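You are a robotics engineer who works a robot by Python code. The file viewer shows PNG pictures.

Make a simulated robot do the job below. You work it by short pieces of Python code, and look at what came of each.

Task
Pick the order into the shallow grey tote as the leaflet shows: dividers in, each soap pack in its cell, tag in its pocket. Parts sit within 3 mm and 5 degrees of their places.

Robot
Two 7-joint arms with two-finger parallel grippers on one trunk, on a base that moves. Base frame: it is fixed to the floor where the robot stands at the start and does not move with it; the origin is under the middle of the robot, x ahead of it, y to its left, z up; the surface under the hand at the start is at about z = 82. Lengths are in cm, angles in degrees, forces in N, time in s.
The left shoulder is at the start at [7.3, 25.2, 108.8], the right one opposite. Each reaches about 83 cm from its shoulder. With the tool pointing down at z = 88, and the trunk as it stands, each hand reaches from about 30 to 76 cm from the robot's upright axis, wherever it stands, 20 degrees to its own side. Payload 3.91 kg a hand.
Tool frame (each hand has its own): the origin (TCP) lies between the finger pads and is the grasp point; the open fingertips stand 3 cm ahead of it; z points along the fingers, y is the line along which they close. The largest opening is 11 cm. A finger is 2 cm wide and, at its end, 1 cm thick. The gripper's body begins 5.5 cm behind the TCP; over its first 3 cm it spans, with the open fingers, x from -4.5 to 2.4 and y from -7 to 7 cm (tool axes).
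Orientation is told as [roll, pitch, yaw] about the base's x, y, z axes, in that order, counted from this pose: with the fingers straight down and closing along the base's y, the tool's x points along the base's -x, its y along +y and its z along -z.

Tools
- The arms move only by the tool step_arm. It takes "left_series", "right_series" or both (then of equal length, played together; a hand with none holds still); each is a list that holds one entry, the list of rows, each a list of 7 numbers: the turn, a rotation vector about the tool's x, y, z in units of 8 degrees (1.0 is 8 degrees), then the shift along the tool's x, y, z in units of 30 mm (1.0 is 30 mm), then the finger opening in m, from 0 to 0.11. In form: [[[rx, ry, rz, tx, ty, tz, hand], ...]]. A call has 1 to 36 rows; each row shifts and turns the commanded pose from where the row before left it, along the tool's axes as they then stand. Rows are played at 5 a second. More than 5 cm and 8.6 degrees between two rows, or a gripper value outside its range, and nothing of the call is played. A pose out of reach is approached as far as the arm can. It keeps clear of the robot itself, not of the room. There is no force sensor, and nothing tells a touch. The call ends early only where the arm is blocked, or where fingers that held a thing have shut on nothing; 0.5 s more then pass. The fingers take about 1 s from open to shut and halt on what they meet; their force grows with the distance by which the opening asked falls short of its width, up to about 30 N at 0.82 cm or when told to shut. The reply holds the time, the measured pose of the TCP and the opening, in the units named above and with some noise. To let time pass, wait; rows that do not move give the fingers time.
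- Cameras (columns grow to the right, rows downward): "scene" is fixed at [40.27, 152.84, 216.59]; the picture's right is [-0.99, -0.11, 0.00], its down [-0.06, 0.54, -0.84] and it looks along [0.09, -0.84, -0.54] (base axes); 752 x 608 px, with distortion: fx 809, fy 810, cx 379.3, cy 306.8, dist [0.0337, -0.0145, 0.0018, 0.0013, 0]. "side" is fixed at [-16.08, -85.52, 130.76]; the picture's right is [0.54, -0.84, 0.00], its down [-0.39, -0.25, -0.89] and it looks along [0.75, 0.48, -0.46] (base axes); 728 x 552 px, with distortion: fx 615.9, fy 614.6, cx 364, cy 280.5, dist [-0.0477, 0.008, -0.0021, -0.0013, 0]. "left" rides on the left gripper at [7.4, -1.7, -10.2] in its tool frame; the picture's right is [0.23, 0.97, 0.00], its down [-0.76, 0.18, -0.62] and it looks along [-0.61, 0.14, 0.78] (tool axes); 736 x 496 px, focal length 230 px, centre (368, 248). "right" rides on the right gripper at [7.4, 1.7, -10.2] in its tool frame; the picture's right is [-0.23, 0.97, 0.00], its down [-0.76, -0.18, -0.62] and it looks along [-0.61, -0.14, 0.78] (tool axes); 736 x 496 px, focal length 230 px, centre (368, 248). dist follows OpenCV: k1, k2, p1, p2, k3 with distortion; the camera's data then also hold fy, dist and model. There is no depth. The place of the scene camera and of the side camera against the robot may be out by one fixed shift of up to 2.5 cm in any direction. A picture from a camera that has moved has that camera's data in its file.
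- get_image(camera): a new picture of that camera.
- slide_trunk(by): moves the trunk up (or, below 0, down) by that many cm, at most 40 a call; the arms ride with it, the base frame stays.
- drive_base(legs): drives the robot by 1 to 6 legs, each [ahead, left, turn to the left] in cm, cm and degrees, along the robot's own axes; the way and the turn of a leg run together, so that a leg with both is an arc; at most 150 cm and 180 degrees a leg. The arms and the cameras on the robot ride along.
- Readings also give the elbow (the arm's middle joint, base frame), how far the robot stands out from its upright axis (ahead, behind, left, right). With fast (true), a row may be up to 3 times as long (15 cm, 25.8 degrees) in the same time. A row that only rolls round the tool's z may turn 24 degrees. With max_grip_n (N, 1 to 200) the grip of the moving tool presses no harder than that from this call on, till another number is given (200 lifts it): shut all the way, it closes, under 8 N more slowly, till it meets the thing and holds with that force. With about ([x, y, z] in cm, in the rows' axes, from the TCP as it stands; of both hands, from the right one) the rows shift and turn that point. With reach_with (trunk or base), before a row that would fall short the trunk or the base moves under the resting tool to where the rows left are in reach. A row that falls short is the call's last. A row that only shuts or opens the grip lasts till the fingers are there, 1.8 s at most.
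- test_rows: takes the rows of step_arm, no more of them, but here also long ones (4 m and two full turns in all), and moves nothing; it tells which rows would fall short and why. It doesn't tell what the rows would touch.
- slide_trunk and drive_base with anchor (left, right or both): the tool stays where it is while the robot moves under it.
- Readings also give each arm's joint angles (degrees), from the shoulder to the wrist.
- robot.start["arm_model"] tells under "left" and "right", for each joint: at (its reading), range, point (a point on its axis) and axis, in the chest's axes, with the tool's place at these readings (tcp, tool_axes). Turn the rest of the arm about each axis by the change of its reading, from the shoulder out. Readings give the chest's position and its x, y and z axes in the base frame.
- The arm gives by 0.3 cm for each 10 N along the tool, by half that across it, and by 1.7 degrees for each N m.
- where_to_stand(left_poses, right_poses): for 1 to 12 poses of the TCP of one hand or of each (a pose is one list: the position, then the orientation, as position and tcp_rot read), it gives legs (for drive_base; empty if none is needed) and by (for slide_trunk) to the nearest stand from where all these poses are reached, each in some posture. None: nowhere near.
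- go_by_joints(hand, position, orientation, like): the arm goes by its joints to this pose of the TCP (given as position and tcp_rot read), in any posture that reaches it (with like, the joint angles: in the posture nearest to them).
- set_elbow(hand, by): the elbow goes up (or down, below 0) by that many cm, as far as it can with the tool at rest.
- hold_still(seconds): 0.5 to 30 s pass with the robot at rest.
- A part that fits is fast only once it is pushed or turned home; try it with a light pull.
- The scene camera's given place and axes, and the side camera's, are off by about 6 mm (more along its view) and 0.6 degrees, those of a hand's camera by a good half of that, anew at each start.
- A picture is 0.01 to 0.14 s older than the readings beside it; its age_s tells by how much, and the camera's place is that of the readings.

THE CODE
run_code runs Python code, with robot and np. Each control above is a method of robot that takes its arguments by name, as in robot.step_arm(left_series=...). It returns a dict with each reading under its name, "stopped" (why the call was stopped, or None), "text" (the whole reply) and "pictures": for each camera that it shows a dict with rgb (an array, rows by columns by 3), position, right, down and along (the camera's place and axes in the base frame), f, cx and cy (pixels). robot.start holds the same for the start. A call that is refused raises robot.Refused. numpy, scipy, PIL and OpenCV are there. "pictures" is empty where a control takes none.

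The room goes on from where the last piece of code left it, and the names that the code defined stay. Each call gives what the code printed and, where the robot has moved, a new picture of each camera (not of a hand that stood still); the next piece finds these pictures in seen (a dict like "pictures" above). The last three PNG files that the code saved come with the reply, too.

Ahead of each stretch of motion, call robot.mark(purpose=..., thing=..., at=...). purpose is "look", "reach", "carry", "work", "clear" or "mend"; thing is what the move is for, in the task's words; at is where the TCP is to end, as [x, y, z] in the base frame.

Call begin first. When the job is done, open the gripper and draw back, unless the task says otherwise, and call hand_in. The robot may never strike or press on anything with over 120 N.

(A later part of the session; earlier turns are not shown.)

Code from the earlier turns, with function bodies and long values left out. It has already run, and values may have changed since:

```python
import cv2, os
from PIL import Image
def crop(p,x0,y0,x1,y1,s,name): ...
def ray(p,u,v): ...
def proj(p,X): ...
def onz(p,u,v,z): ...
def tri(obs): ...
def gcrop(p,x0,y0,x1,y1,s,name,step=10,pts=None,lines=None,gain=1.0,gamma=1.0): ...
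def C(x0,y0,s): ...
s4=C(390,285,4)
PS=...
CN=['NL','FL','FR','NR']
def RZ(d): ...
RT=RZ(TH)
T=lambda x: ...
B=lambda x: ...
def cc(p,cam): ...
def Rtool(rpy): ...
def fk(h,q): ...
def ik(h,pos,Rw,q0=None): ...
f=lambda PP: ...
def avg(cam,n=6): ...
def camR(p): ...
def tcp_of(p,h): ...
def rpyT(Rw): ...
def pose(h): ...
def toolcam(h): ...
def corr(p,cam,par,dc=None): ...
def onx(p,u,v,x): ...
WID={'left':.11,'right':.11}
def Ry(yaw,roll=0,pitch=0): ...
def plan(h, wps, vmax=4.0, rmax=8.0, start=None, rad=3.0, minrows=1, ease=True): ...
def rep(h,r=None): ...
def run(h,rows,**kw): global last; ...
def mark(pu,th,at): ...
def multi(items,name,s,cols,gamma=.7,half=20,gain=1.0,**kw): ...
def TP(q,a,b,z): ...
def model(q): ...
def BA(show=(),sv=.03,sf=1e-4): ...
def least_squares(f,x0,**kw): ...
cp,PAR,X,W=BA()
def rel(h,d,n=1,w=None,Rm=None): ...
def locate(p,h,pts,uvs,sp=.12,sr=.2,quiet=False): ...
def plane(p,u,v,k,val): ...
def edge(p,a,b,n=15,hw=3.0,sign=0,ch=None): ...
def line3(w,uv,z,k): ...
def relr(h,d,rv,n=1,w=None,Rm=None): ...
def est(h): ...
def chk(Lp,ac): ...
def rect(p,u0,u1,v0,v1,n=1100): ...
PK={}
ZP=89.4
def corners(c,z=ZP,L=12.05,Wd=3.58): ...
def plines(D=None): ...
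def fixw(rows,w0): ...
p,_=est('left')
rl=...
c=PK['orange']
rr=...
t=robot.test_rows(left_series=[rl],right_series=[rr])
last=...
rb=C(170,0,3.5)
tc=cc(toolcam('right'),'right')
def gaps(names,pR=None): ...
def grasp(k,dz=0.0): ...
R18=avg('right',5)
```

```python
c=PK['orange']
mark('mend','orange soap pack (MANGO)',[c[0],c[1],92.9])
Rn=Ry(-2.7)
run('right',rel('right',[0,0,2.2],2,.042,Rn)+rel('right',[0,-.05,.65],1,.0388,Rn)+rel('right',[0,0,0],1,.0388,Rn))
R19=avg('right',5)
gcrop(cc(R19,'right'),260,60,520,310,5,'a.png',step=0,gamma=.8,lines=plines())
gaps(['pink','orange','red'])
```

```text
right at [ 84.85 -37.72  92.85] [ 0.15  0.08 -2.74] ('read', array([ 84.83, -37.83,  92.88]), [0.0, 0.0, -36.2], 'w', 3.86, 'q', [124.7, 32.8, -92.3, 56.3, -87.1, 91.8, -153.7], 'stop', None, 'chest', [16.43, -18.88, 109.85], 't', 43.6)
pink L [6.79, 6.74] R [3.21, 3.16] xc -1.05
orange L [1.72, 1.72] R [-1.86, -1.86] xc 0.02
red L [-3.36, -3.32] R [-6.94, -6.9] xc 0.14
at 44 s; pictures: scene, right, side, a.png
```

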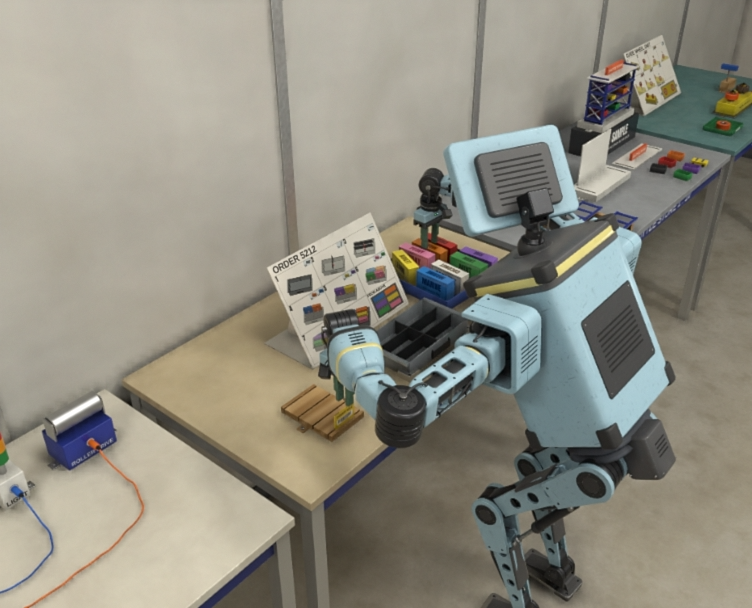

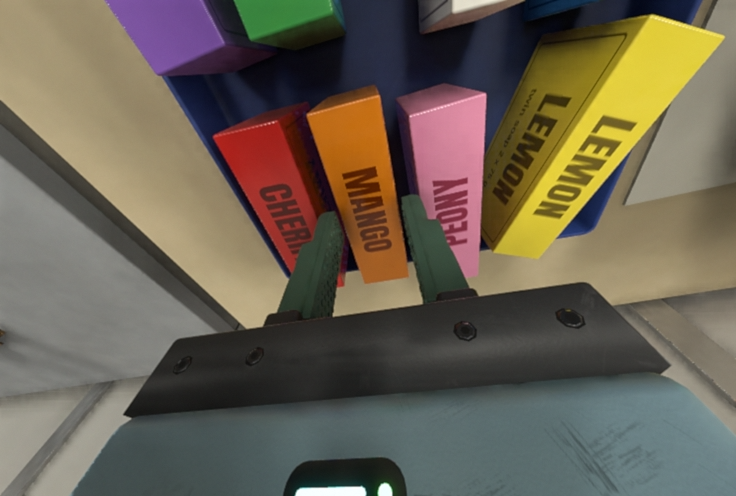

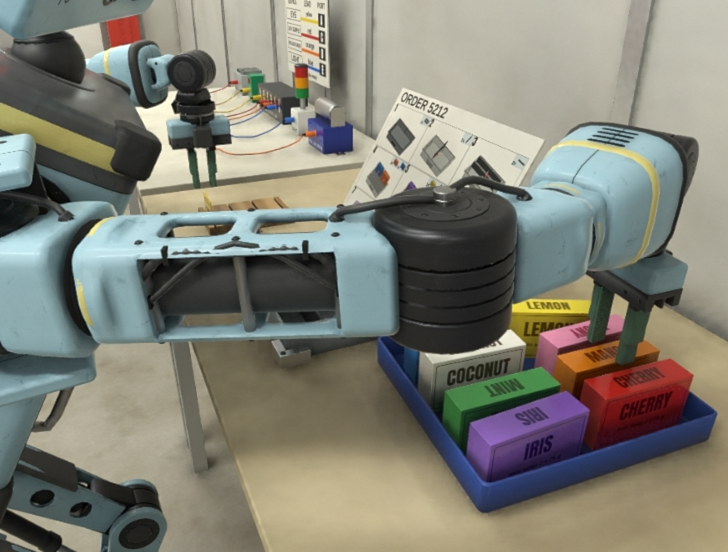

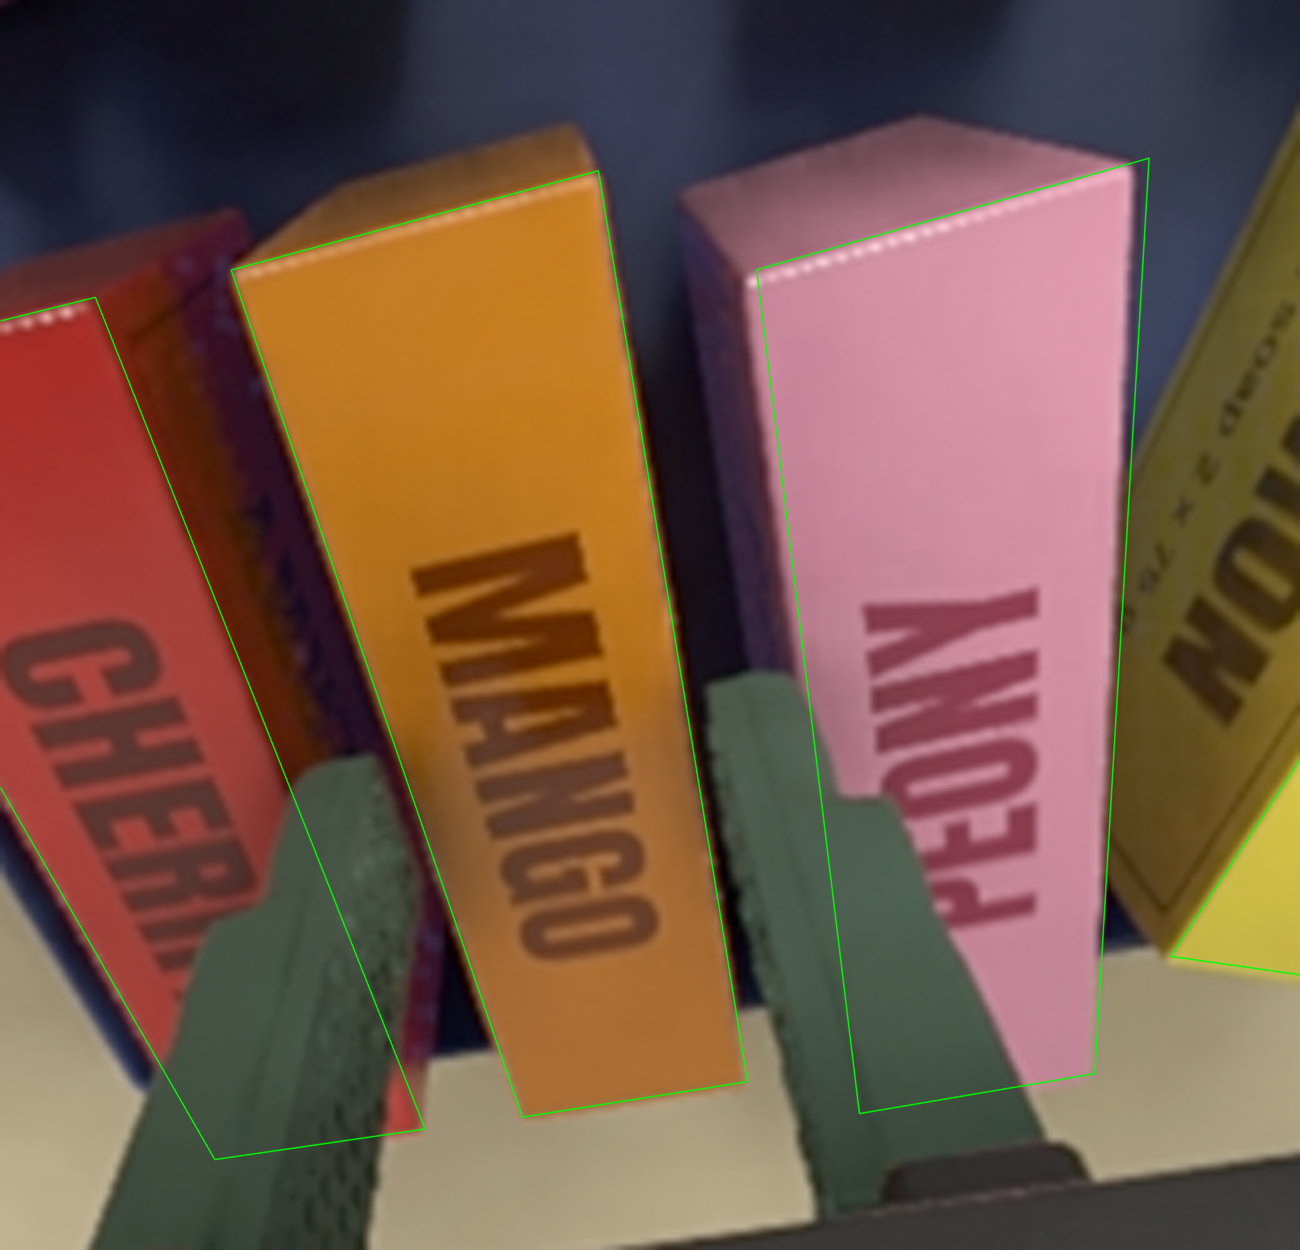

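```python
def enter(k,dx,dy,zg=90.1,yaw=0.):
    # dx,dy: correction in bench axes; eases the tips in, checks, goes down, grips
    p0,Rm=est('right'); z1=91.8
    n=max(1,int(np.ceil((p0[2]-92.7)/.9)))
    rows=relr('right',[dx,dy,min(-.1,92.7-p0[2])],[0,0,yaw],n); z=p0[2]+min(-.1,92.7-p0[2])
    run('right',rows+rel('right',[0,0,z1-z],2))
    p1,R1_=est('right'); tilt=np.degrees(np.arccos(np.clip(R1_[:,2]@Rm[:,2],-1,1)))
    if p1[2]>z1+.25: print('NOT IN',p1,tilt); return False
    run('right',rel('right',[0,0,zg-z1],2)+[[0,0,0,0,0,0,0.0]],max_grip_n=14); return True
mark('reach','orange soap pack (MANGO)',[c[0],c[1],90.1])
ok=enter('orange',0,-.06)
R20=avg('right',5)
gcrop(cc(R20,'right'),240,60,540,320,4,'a.png',step=0,gamma=.8,lines=plines())
```

```text
right at [ 84.63 -37.73  91.9 ] [ 0.04  0.15 -2.63] ('read', array([ 84.71, -37.98,  92.01]), [-0.1, 0.0, -36.2], 'w', 3.86, 'q', [123.8, 33.2, -92.5, 56.8, -87.4, 91.0, -153.6], 'stop', None, 'chest', [16.44, -18.89, 109.86], 't', 44.5)
right at [ 84.73 -37.92  90.18] [ 0.03  0.08 -2.75] ('read', array([ 84.76, -37.97,  90.14]), [-0.1, 0.0, -36.2], 'w', 3.56, 'q', [122.2, 33.1, -92.7, 56.7, -88.0, 89.3, -153.7], 'stop', None, 'chest', [16.44, -18.89, 109.86], 't', 45.9)
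at 46 s; pictures: scene, right, side, a.png
```

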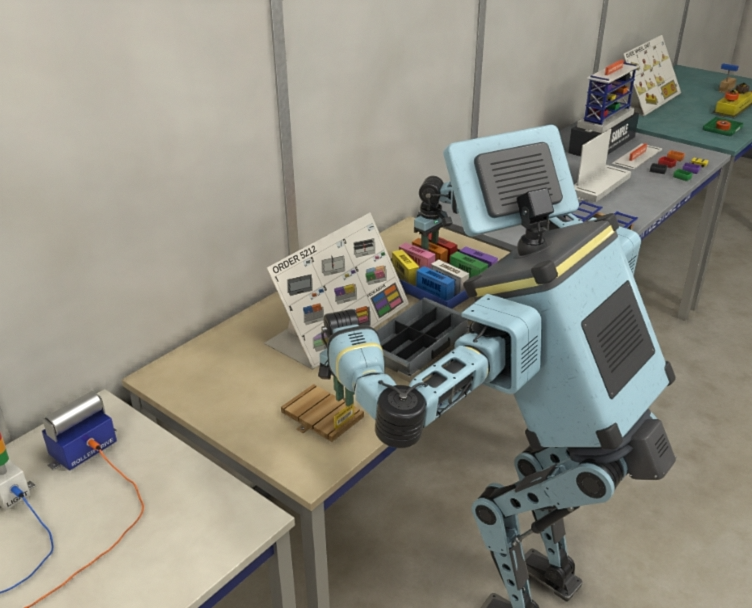

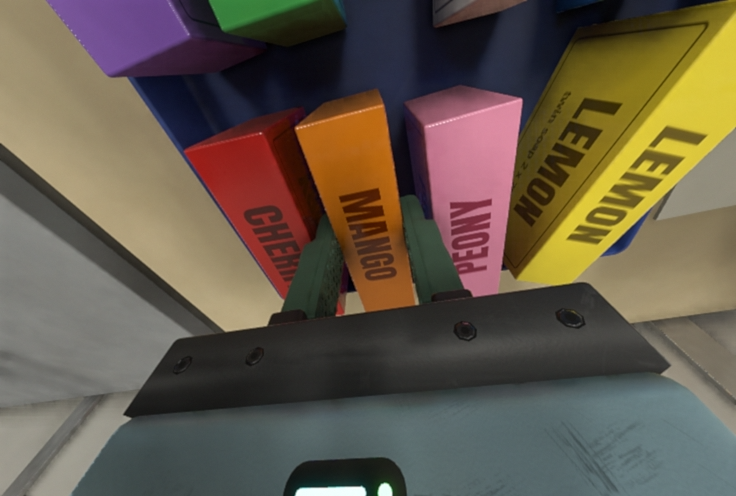

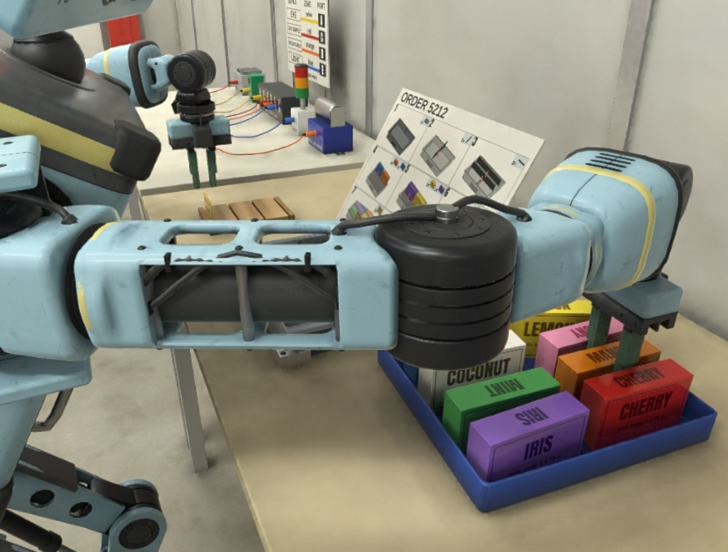

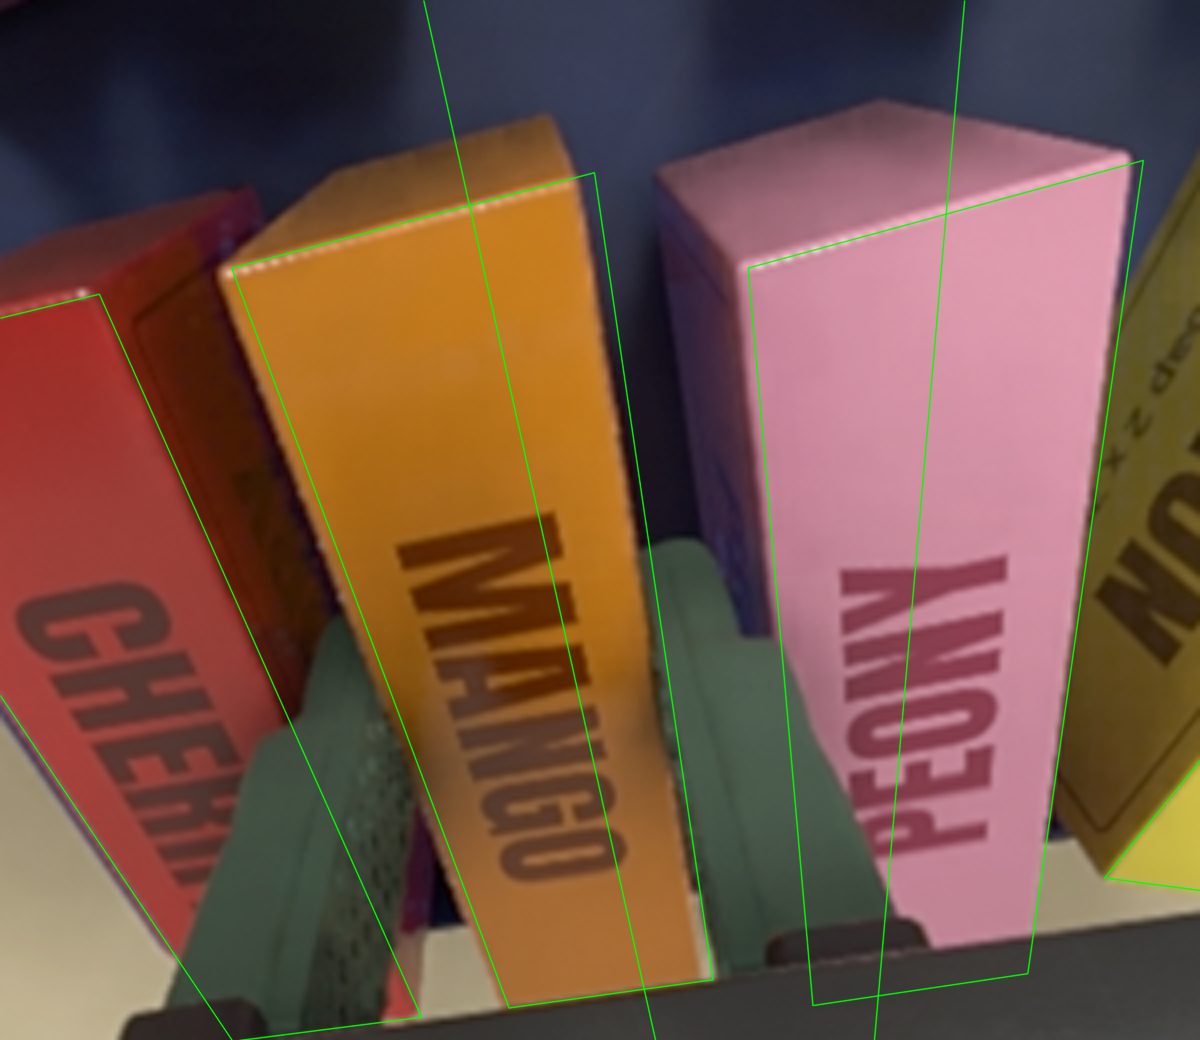

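```python
TC=np.array([61.22,-0.22]); PSI=0.12
CELL={'orange':(5.32,-6.68),'blue':(5.32,6.68),'yellow':(0,-6.68),'purple':(0,6.68),'pink':(-5.32,-6.68),'green':(-5.32,6.68)}
NM={'orange':'orange soap pack (MANGO)','blue':'blue soap pack (MARINE)','yellow':'yellow soap pack (LEMON)','purple':'purple soap pack (IRIS)','pink':'pink soap pack (PEONY)','green':'green soap pack (MINT)'}
def tl(a,b,z): return B(np.r_[TC,0]+RZ(PSI)@np.array([a,b,z]))
def tlines():
    out=[]
    for s in (-1,1):
        out+=[(tl(s*8.33,-13.7,86.85),tl(s*8.33,13.7,86.85)),(tl(-7.8,s*.15,86.55),tl(7.8,s*.15,86.55))]
        for t in (-.15,.15): out+=[(tl(s*2.67+t,-13.2,86.55),tl(s*2.67+t,13.2,86.55))]
    return out
def carry(k):
    p,Rm=est('right'); t=TC+CELL[k]; y0=rpyT(RT@Rm)[2]
    mark('carry',NM[k],[*t,90.1])
    wp=[([p[0],p[1],100.3],Ry(y0),0)]
    if p[0]>80: wp+=[([71,-22.5,100],Ry(y0+(-90-y0)*.52),0)]
    wp+=[([t[0],t[1]-.2,99.8],Ry(-90+PSI),0),([t[0],t[1],95.7],Ry(-90+PSI),0)]
    rows=plan('right',wp,rad=1.8,start=(p,Rm)); tt=robot.test_rows(right_series=[rows]); print(len(rows),tt['text'])
    if 'every row' in tt['text']:
        run('right',rows); PK.pop(k); return True
if carry('orange'):
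    R21=avg('right',5)
    gcrop(cc(R21,'right'),100,0,560,330,3,'a.png',step=0,gamma=.7,lines=tlines())
```

```text
17 every row is in reach
right at [66.52 -6.83 95.72] [  0.47   0.2  -89.82] ('read', array([66.33, -6.84, 95.67]), [0.4, 0.0, -123.4], 'w', 3.54, 'q', [133.7, 13.4, -95.4, 94.4, -77.9, 86.6, -10.0], 'stop', None, 'chest', [16.39, -18.76, 109.75], 't', 49.8)
at 50 s; pictures: scene, right, side, a.png
```

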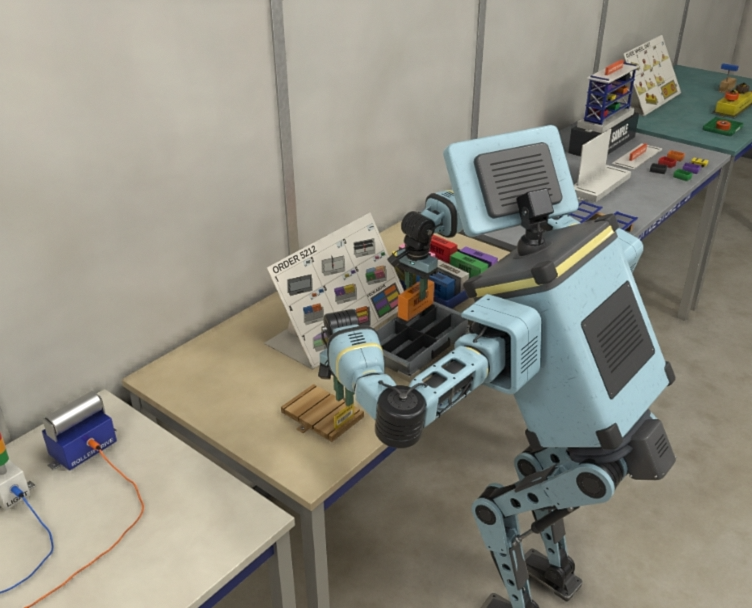

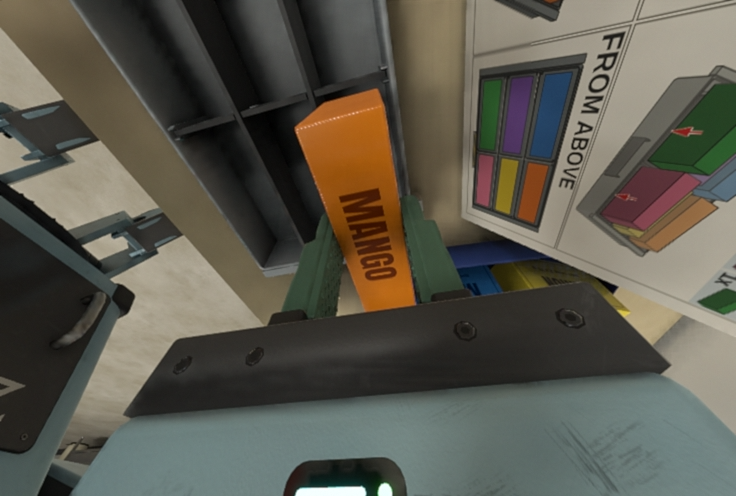

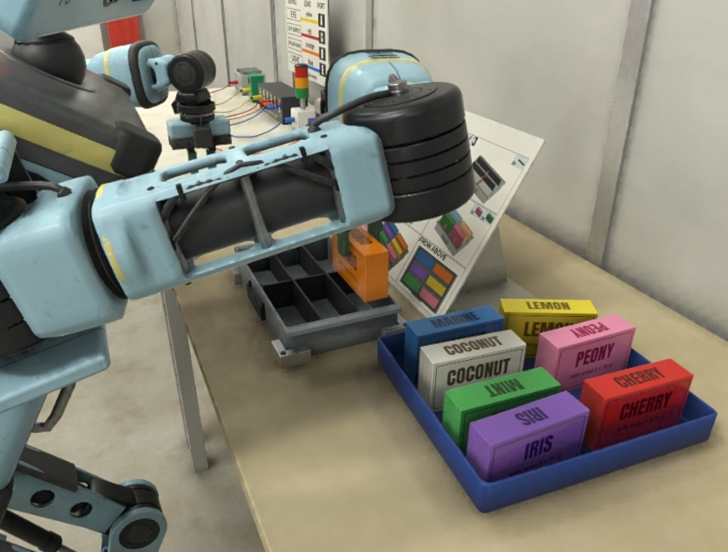

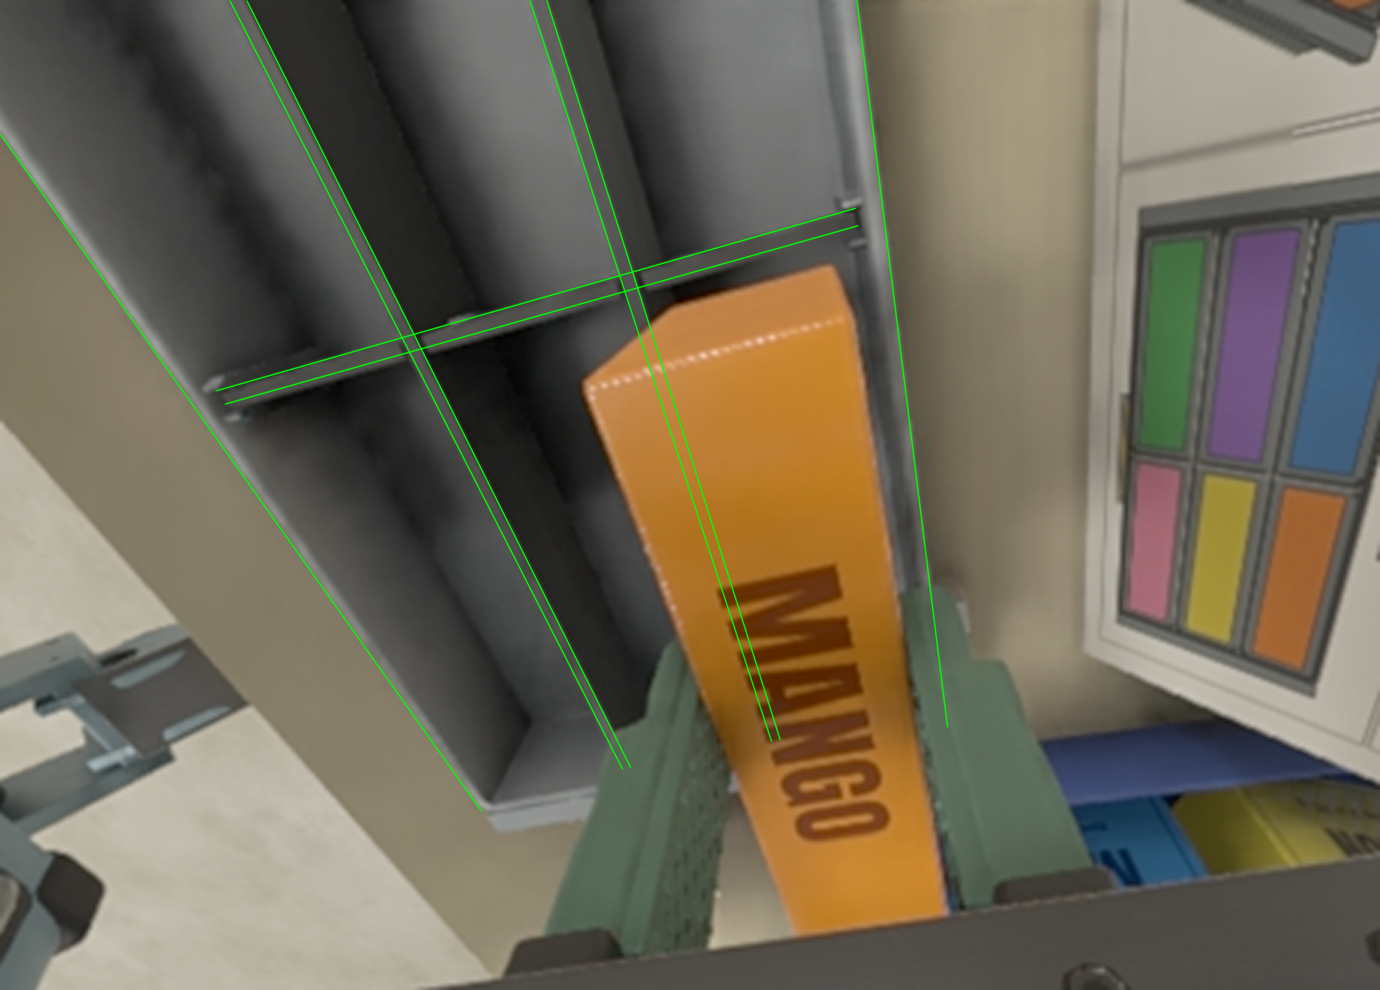

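```python
rc=C(100,0,3)
w=cc(R21,'right'); p,Rm=pose('right')
rid=np.array([T(onz(w,*rc(*uv),86.82)) for uv in [(848,202),(857,243),(212,382),(234,418)]]); print(rid,rid.mean(0))
print('top',[onz(tc,*rc(*uv),.75) for uv in [(583,385),(853,314)]],'bot',[onz(tc,*rc(*uv),7.85) for uv in [(668,309),(836,264)]])
print('bot table',[T(onz(w,*rc(*uv),p[2]-7.85+.05)) for uv in [(668,309),(836,264)]])
o=X['lfTL']
im=rect(w,.64,1.01,.66,1.01); Image.fromarray(im).save('a.png')
hsv=cv2.cvtColor(im,cv2.COLOR_RGB2HSV); n,lab,st,cen=cv2.connectedComponentsWithStats((hsv[...,1]>55).astype(np.uint8))
for i in range(1,n):
    if st[i,4]>10000: print(st[i],cen[i])
```

```text
[[68.88  0.08 86.82]
 [68.94 -0.64 86.82]
 [53.68  0.09 86.82]
 [53.62 -0.7  86.82]] [61.28 -0.29 86.82]
top [array([ 5.93, -1.78,  0.75]), array([5.92, 1.79, 0.75])] bot [array([ 5.99, -1.76,  7.85]), array([5.97, 1.83, 7.85])]
bot table [array([64.82, -0.81, 87.92]), array([68.4 , -0.83, 87.92])]
[  547   191   360   113 39520] [726.42 246.8 ]
[  175   195   346   104 35229] [347.06 246.08]
[  545   339   361   117 40726] [724.73 396.73]
[  175   346   341   101 33466] [345.03 395.94]
[  171   493   347   107 35822] [343.68 546.27]
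[  546   492   351   110 36884] [720.38 546.38]
at 50 s; pictures: a.png
```

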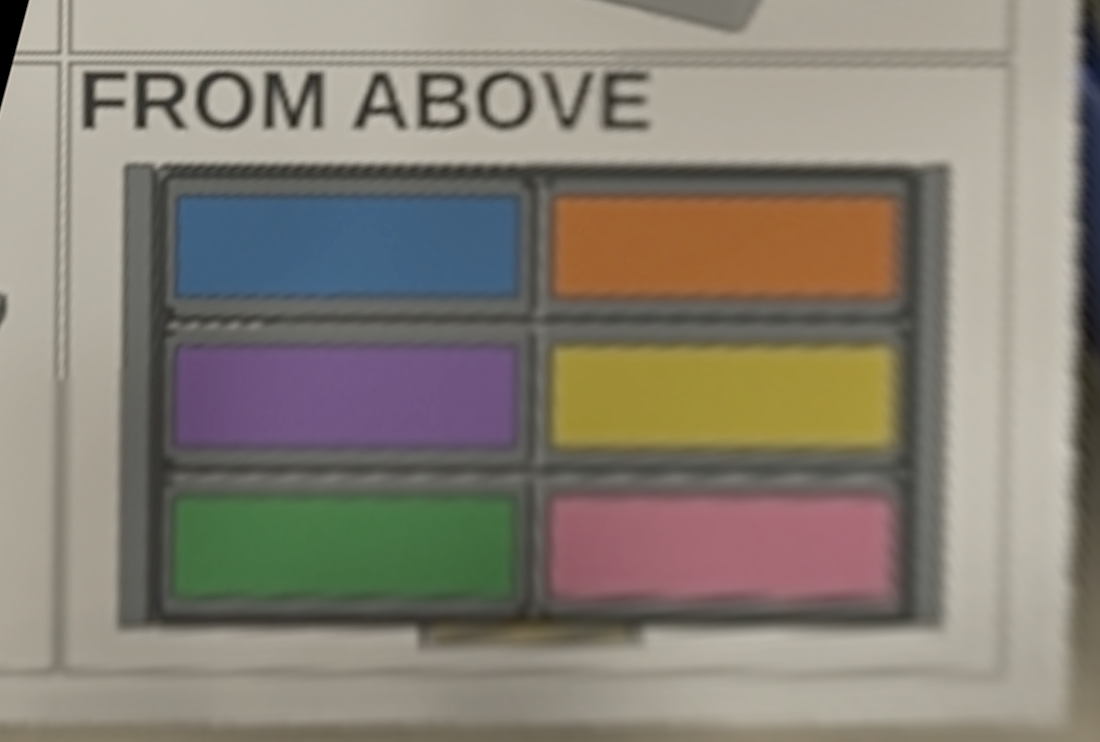

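```python
def lower(da,db,rv=(0,0,0),zg=90.1):
    p,Rm=est('right'); dz=zg-p[2]
    run('right',relr('right',[da,db,-.8],rv,1)+rel('right',[0,0,dz+1.6],3)+rel('right',[0,0,-.55],1)+rel('right',[0,0,-.25],1))
lower(0,-.05,(-.35,-.1,0))
R22=avg('right',4)
gcrop(cc(R22,'right'),60,0,520,330,3,'a.png',step=0,gamma=.6,lines=tlines()[0:1]+tlines()[4:5])
```

```text
right at [66.73 -6.92 90.17] [  0.07   0.   -89.83] ('read', array([66.48, -6.91, 90.39]), [-0.2, -0.2, -123.4], 'w', 3.54, 'q', [129.2, 13.3, -99.6, 95.1, -82.2, 81.9, -9.5], 'stop', None, 'chest', [16.43, -18.82, 109.79], 't', 51.2)
at 51 s; pictures: scene, right, side, a.png
```

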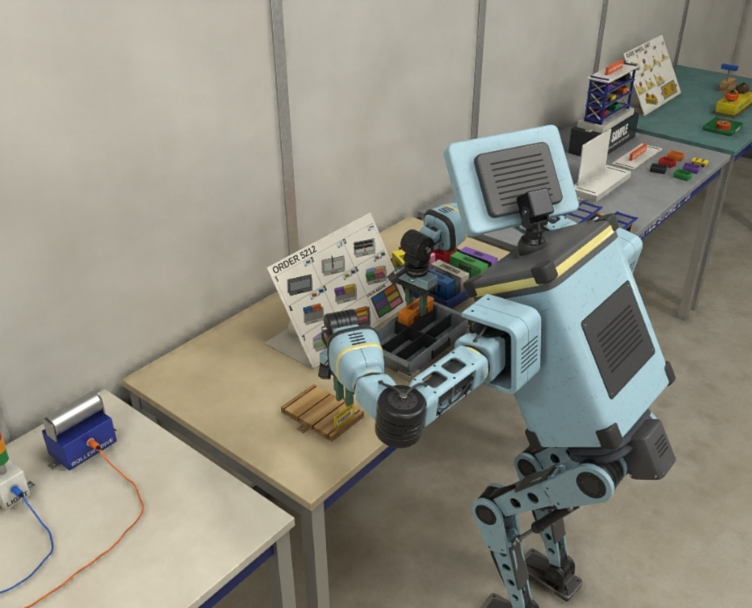

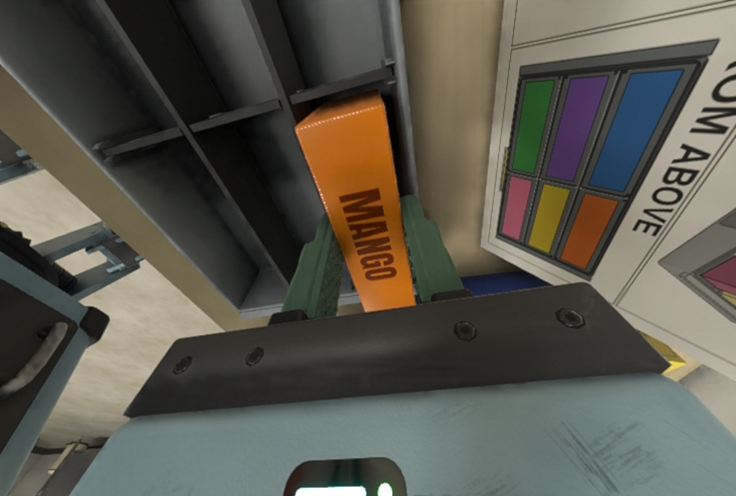

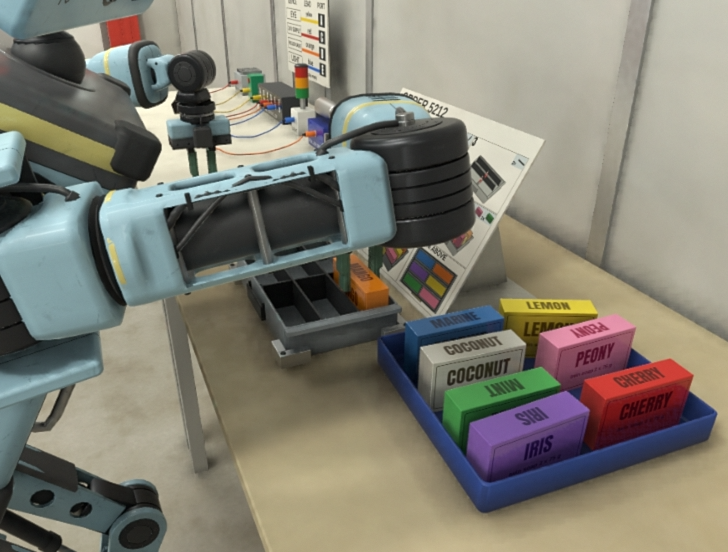

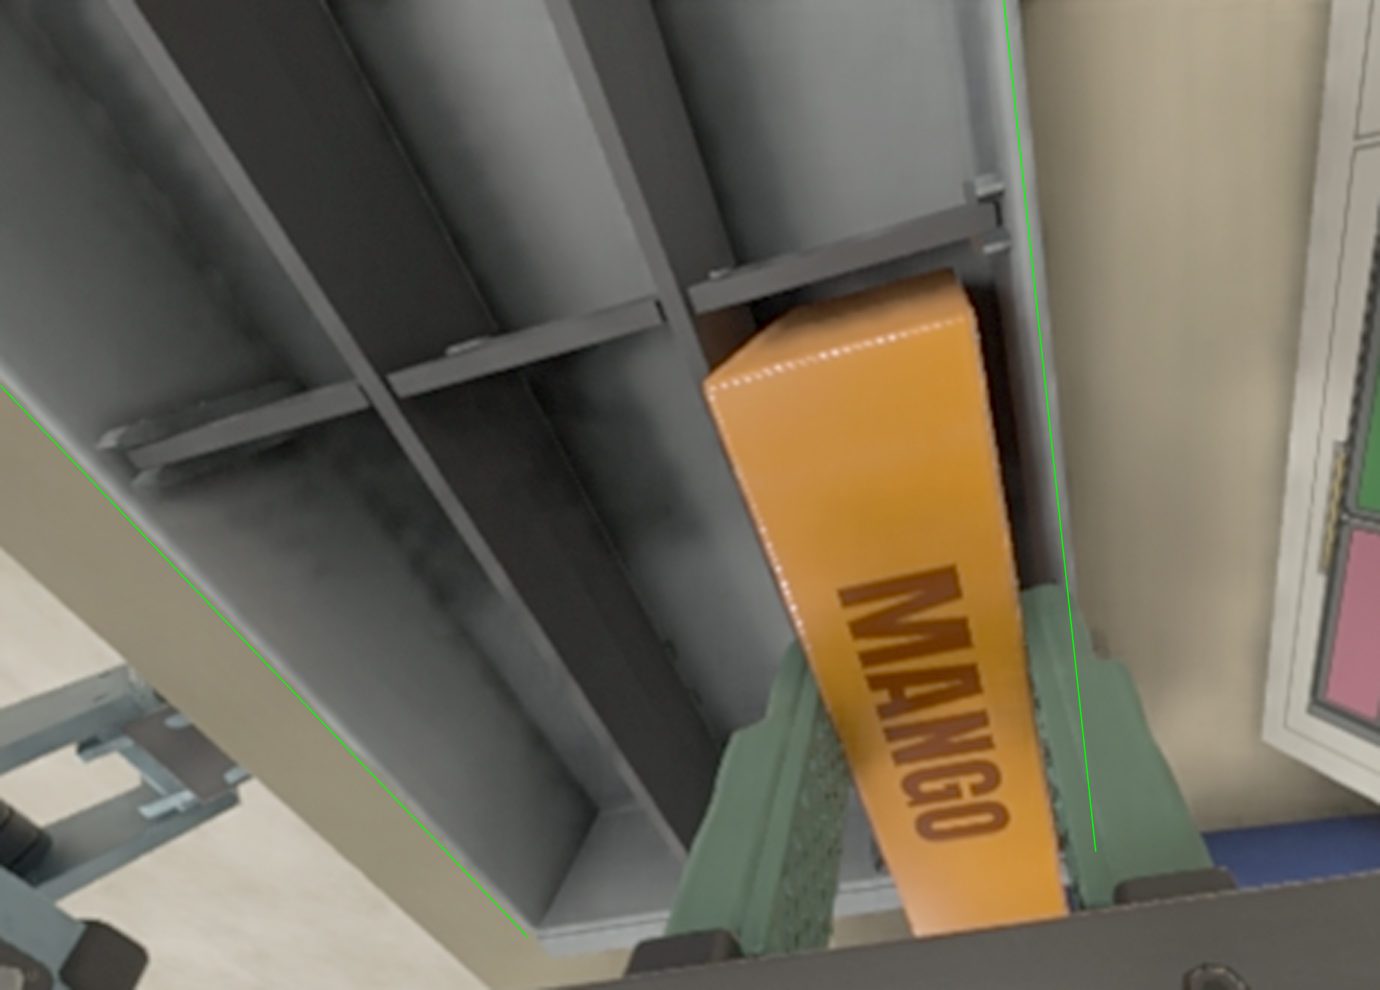

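```python
TPt={'F+':(7.66,.34,86.82),'F-':(7.66,-.34,86.82),'N+':(-7.66,.34,86.82),'N-':(-7.66,-.34,86.82),'xN':(-2.67,0,86.55),'xF':(2.67,0,86.55),'fNR':(-7.81,-13.23,82.26),'rNR':(-8.03,-13.48,86.92),
 'Ln1':(-3.01,13.09,86.82),'Ln2':(-2.33,13.09,86.82),'Lf1':(2.33,13.09,86.82),'Lf2':(3.01,13.09,86.82),'rNL':(-8.03,13.48,86.92),'rFL':(8.03,13.48,86.92),'fNL':(-7.81,13.23,82.26),'fFL':(7.81,13.23,82.26)}
def totote(x): return (np.array(x)-np.r_[TC,0])@RZ(PSI)
def where(P_,k,picks,cv,top,zt=.75):
    w,p,Rm=locate(P_,'right',[tl(*TPt[n]) for n in picks],[cv(*uv) for uv in picks.values()],sp=.15,sr=.12)
    q=np.array([onz(tc,*cv(*uv),zt) for uv in top]); e=q.mean(0); print('in hand',q)
    cen=totote(p+Rm@np.array([e[0]+.04-6.02,0,zt+3.55])); print(k,'centre',cen,'needs',np.array(CELL[k])-cen[:2],'bottom',round(cen[2]-3.55,2))
    return w
rd=C(60,0,3)
w=where(R22,'orange',{'F+':(989,187),'F-':(996,246),'N+':(110,441),'N-':(144,483),'xN':(373,392),'xF':(675,304),'fNR':(597,810)},rd,[(704,385),(972,315)])
```

```text
located [66.56 -6.92 90.16] [ -0.06  -0.1  -89.86] res [-0.5, 0.1, -0.2, -0.2, -0.8, 0.4, -0.2, -0.5, 3.0, -1.0, 0.4, 0.5, 0.6, 0.9]
in hand [[ 5.92 -1.76  0.75]
 [ 5.91  1.77  0.75]]
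orange centre [ 5.32 -6.78 85.86] needs [0.  0.1] bottom 82.31
at 51 s; pictures: none, as the robot has not moved
```

```python
def release(k,d=(0,0,-.06),w=.042):
    p,Rm=est('right'); mark('clear',NM[k],[p[0],p[1],94])
    run('right',rel('right',d,1)+[[0,0,0,0,0,0,w]])
def togo(k,w,zh=93.3,off=(0,0)):
    p,Rm=est('right'); c=PK[k]+np.r_[off,0]; w0=WID['right']
    mark('reach',NM[k],[c[0],c[1],90.1])
    up=rel('right',[0,0,.8],1,w0,Rm)+rel('right',[0,0,2.4],2,w0,Rm); p1=p+[0,0,3.2]
    rows=up+fixw(plan('right',[([p[0],p[1],96],Rm,w0),([c[0],c[1],96],Ry(c[2]),w),([c[0],c[1],zh],Ry(c[2]),w)],rad=2.2,start=(p1,Rm)),w0)
    tt=robot.test_rows(right_series=[rows]); print(len(rows),tt['text'])
    if 'every row' in tt['text']:
        run('right',rows); P_=avg('right',4)
        near={n:v for n,v in PK.items() if v[0]>c[0]-8}
        gcrop(cc(P_,'right'),220,30,560,320,4,'a.png',step=0,gamma=.8,lines=plines(near)); return P_
release('orange',(0,.09,-.08),.044)
R23=togo('blue',.048); gaps(['blue','white'])
```

```text
right at [66.65 -6.87 90.19] [  0.62  -0.23 -89.77] ('read', array([66.51, -6.97, 90.09]), [0.5, -0.3, -123.4], 'w', 4.41, 'q', [129.3, 13.0, -99.8, 95.3, -82.8, 81.8, -9.0], 'stop', None, 'chest', [16.42, -18.81, 109.79], 't', 51.9)
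17 every row is in reach
right at [ 72.08 -23.93  93.14] [-0.02  0.29 -2.96] ('read', array([ 72.14, -23.81,  93.1 ]), [-0.1, 0.2, -36.5], 'w', 4.87, 'q', [127.5, 36.3, -94.1, 96.5, -84.2, 89.6, -117.0], 'stop', None, 'chest', [16.43, -18.77, 109.81], 't', 55.7)
blue L [1.67, 1.67] R [-1.91, -1.91] xc -0.24
white L [-4.39, -4.33] R [-7.97, -7.91] xc 0.53
at 56 s; pictures: scene, right, side, a.png
```

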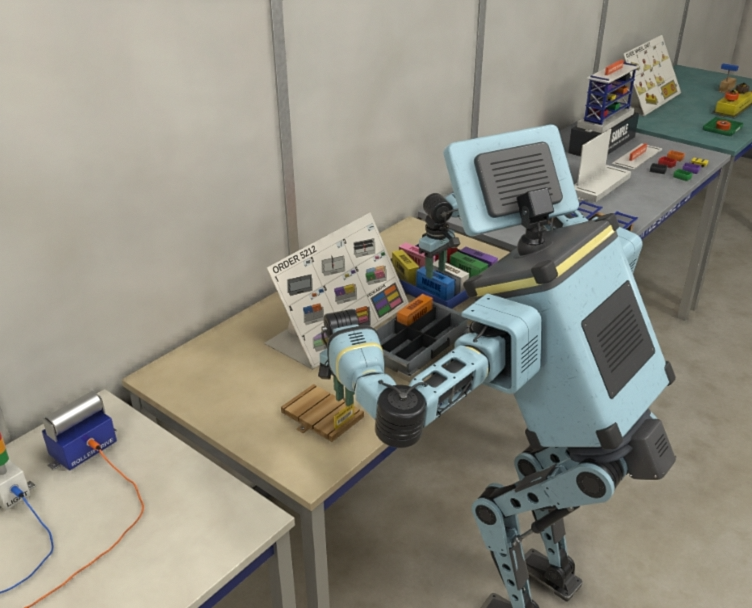

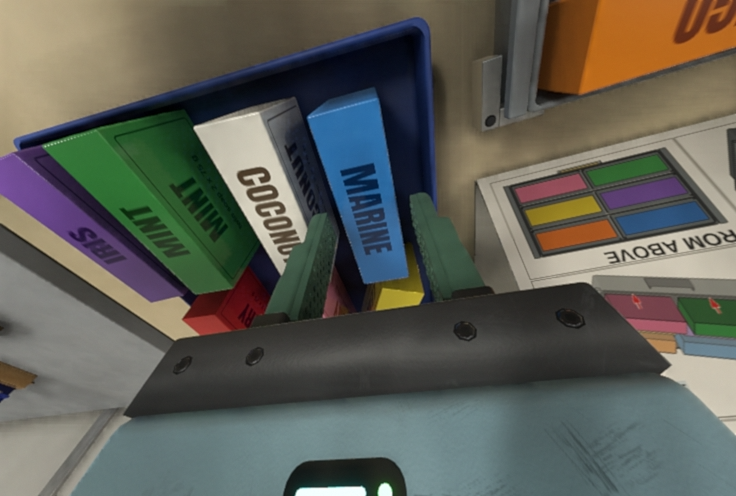

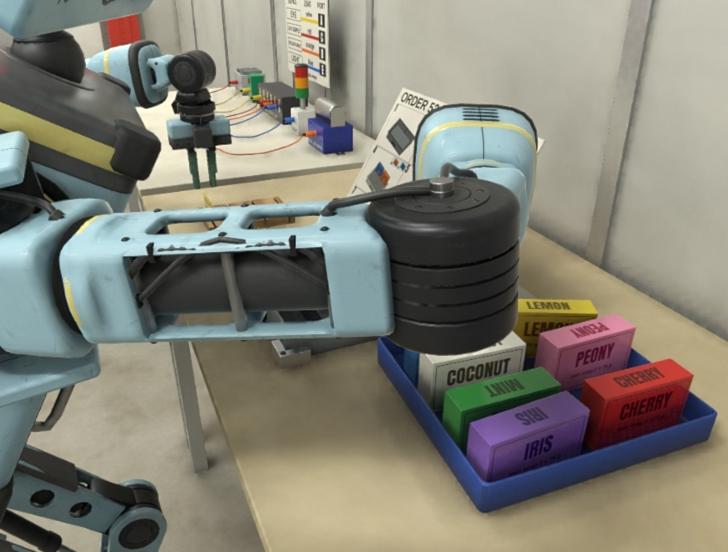

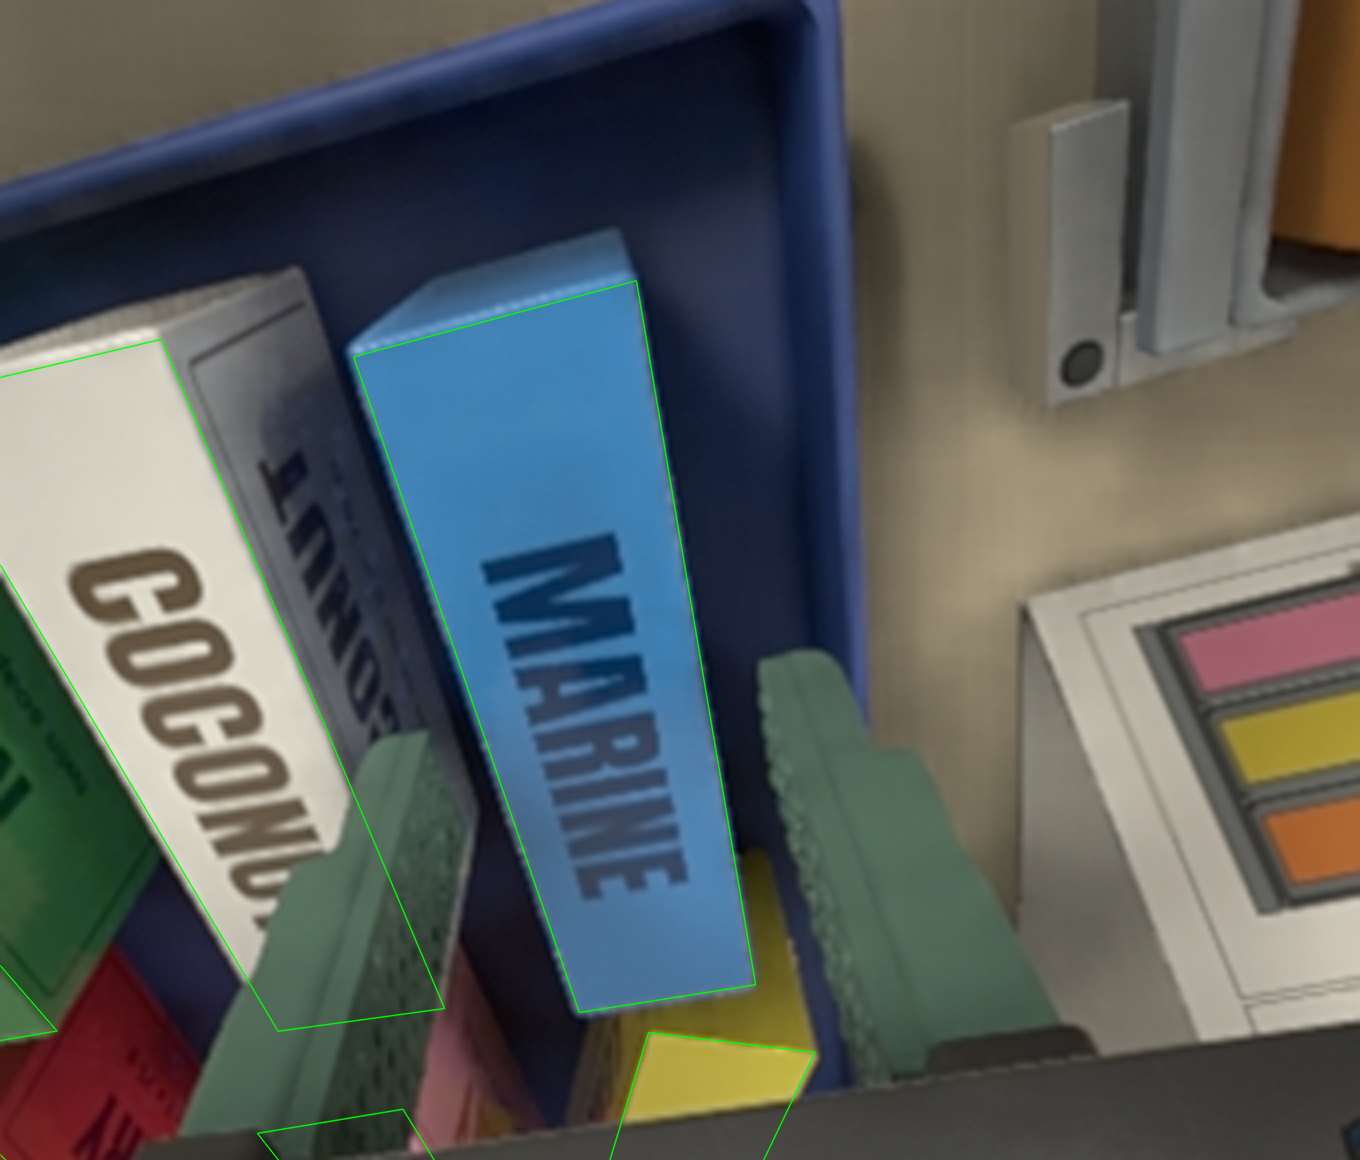

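```python
def take(dx,dy,rv=(0,0,0),zg=90.1):
    p0,Rm=est('right')
    run('right',relr('right',[dx,dy,-.5],rv,1)+rel('right',[0,0,zg-p0[2]+.5],3)+[[0,0,0,0,0,0,0.0]],max_grip_n=14)
    return 3.3<last['right_width']<3.8 and abs(est('right')[0][2]-zg)<.3
if take(.17,-.15,(0,-.2,0)):
    R24=avg('right',3)
    if carry('blue'):
        R25=avg('right',5)
        gcrop(cc(R25,'right'),60,0,520,330,3,'a.png',step=0,gamma=.6,pts=[tl(*v) for v in TPt.values()])
```

```text
right at [ 72.37 -24.14  90.32] [ 0.04  0.27 -2.92] ('read', array([ 72.38, -24.2 ,  90.24]), [0.1, 0.2, -36.5], 'w', 3.56, 'q', [124.7, 36.5, -95.1, 96.3, -86.8, 87.1, -117.5], 'stop', None, 'chest', [16.42, -18.77, 109.81], 't', 58.0)
17 every row is in reach
right at [66.61  6.62 95.62] [  0.15   0.12 -89.82] ('read', array([66.57,  6.63, 95.65]), [0.2, 0.0, -123.4], 'w', 3.56, 'q', [134.4, -10.4, -97.6, 68.9, -73.8, 85.6, -12.3], 'stop', None, 'chest', [16.44, -18.76, 109.78], 't', 61.8)
at 62 s; pictures: scene, right, side, a.png
```

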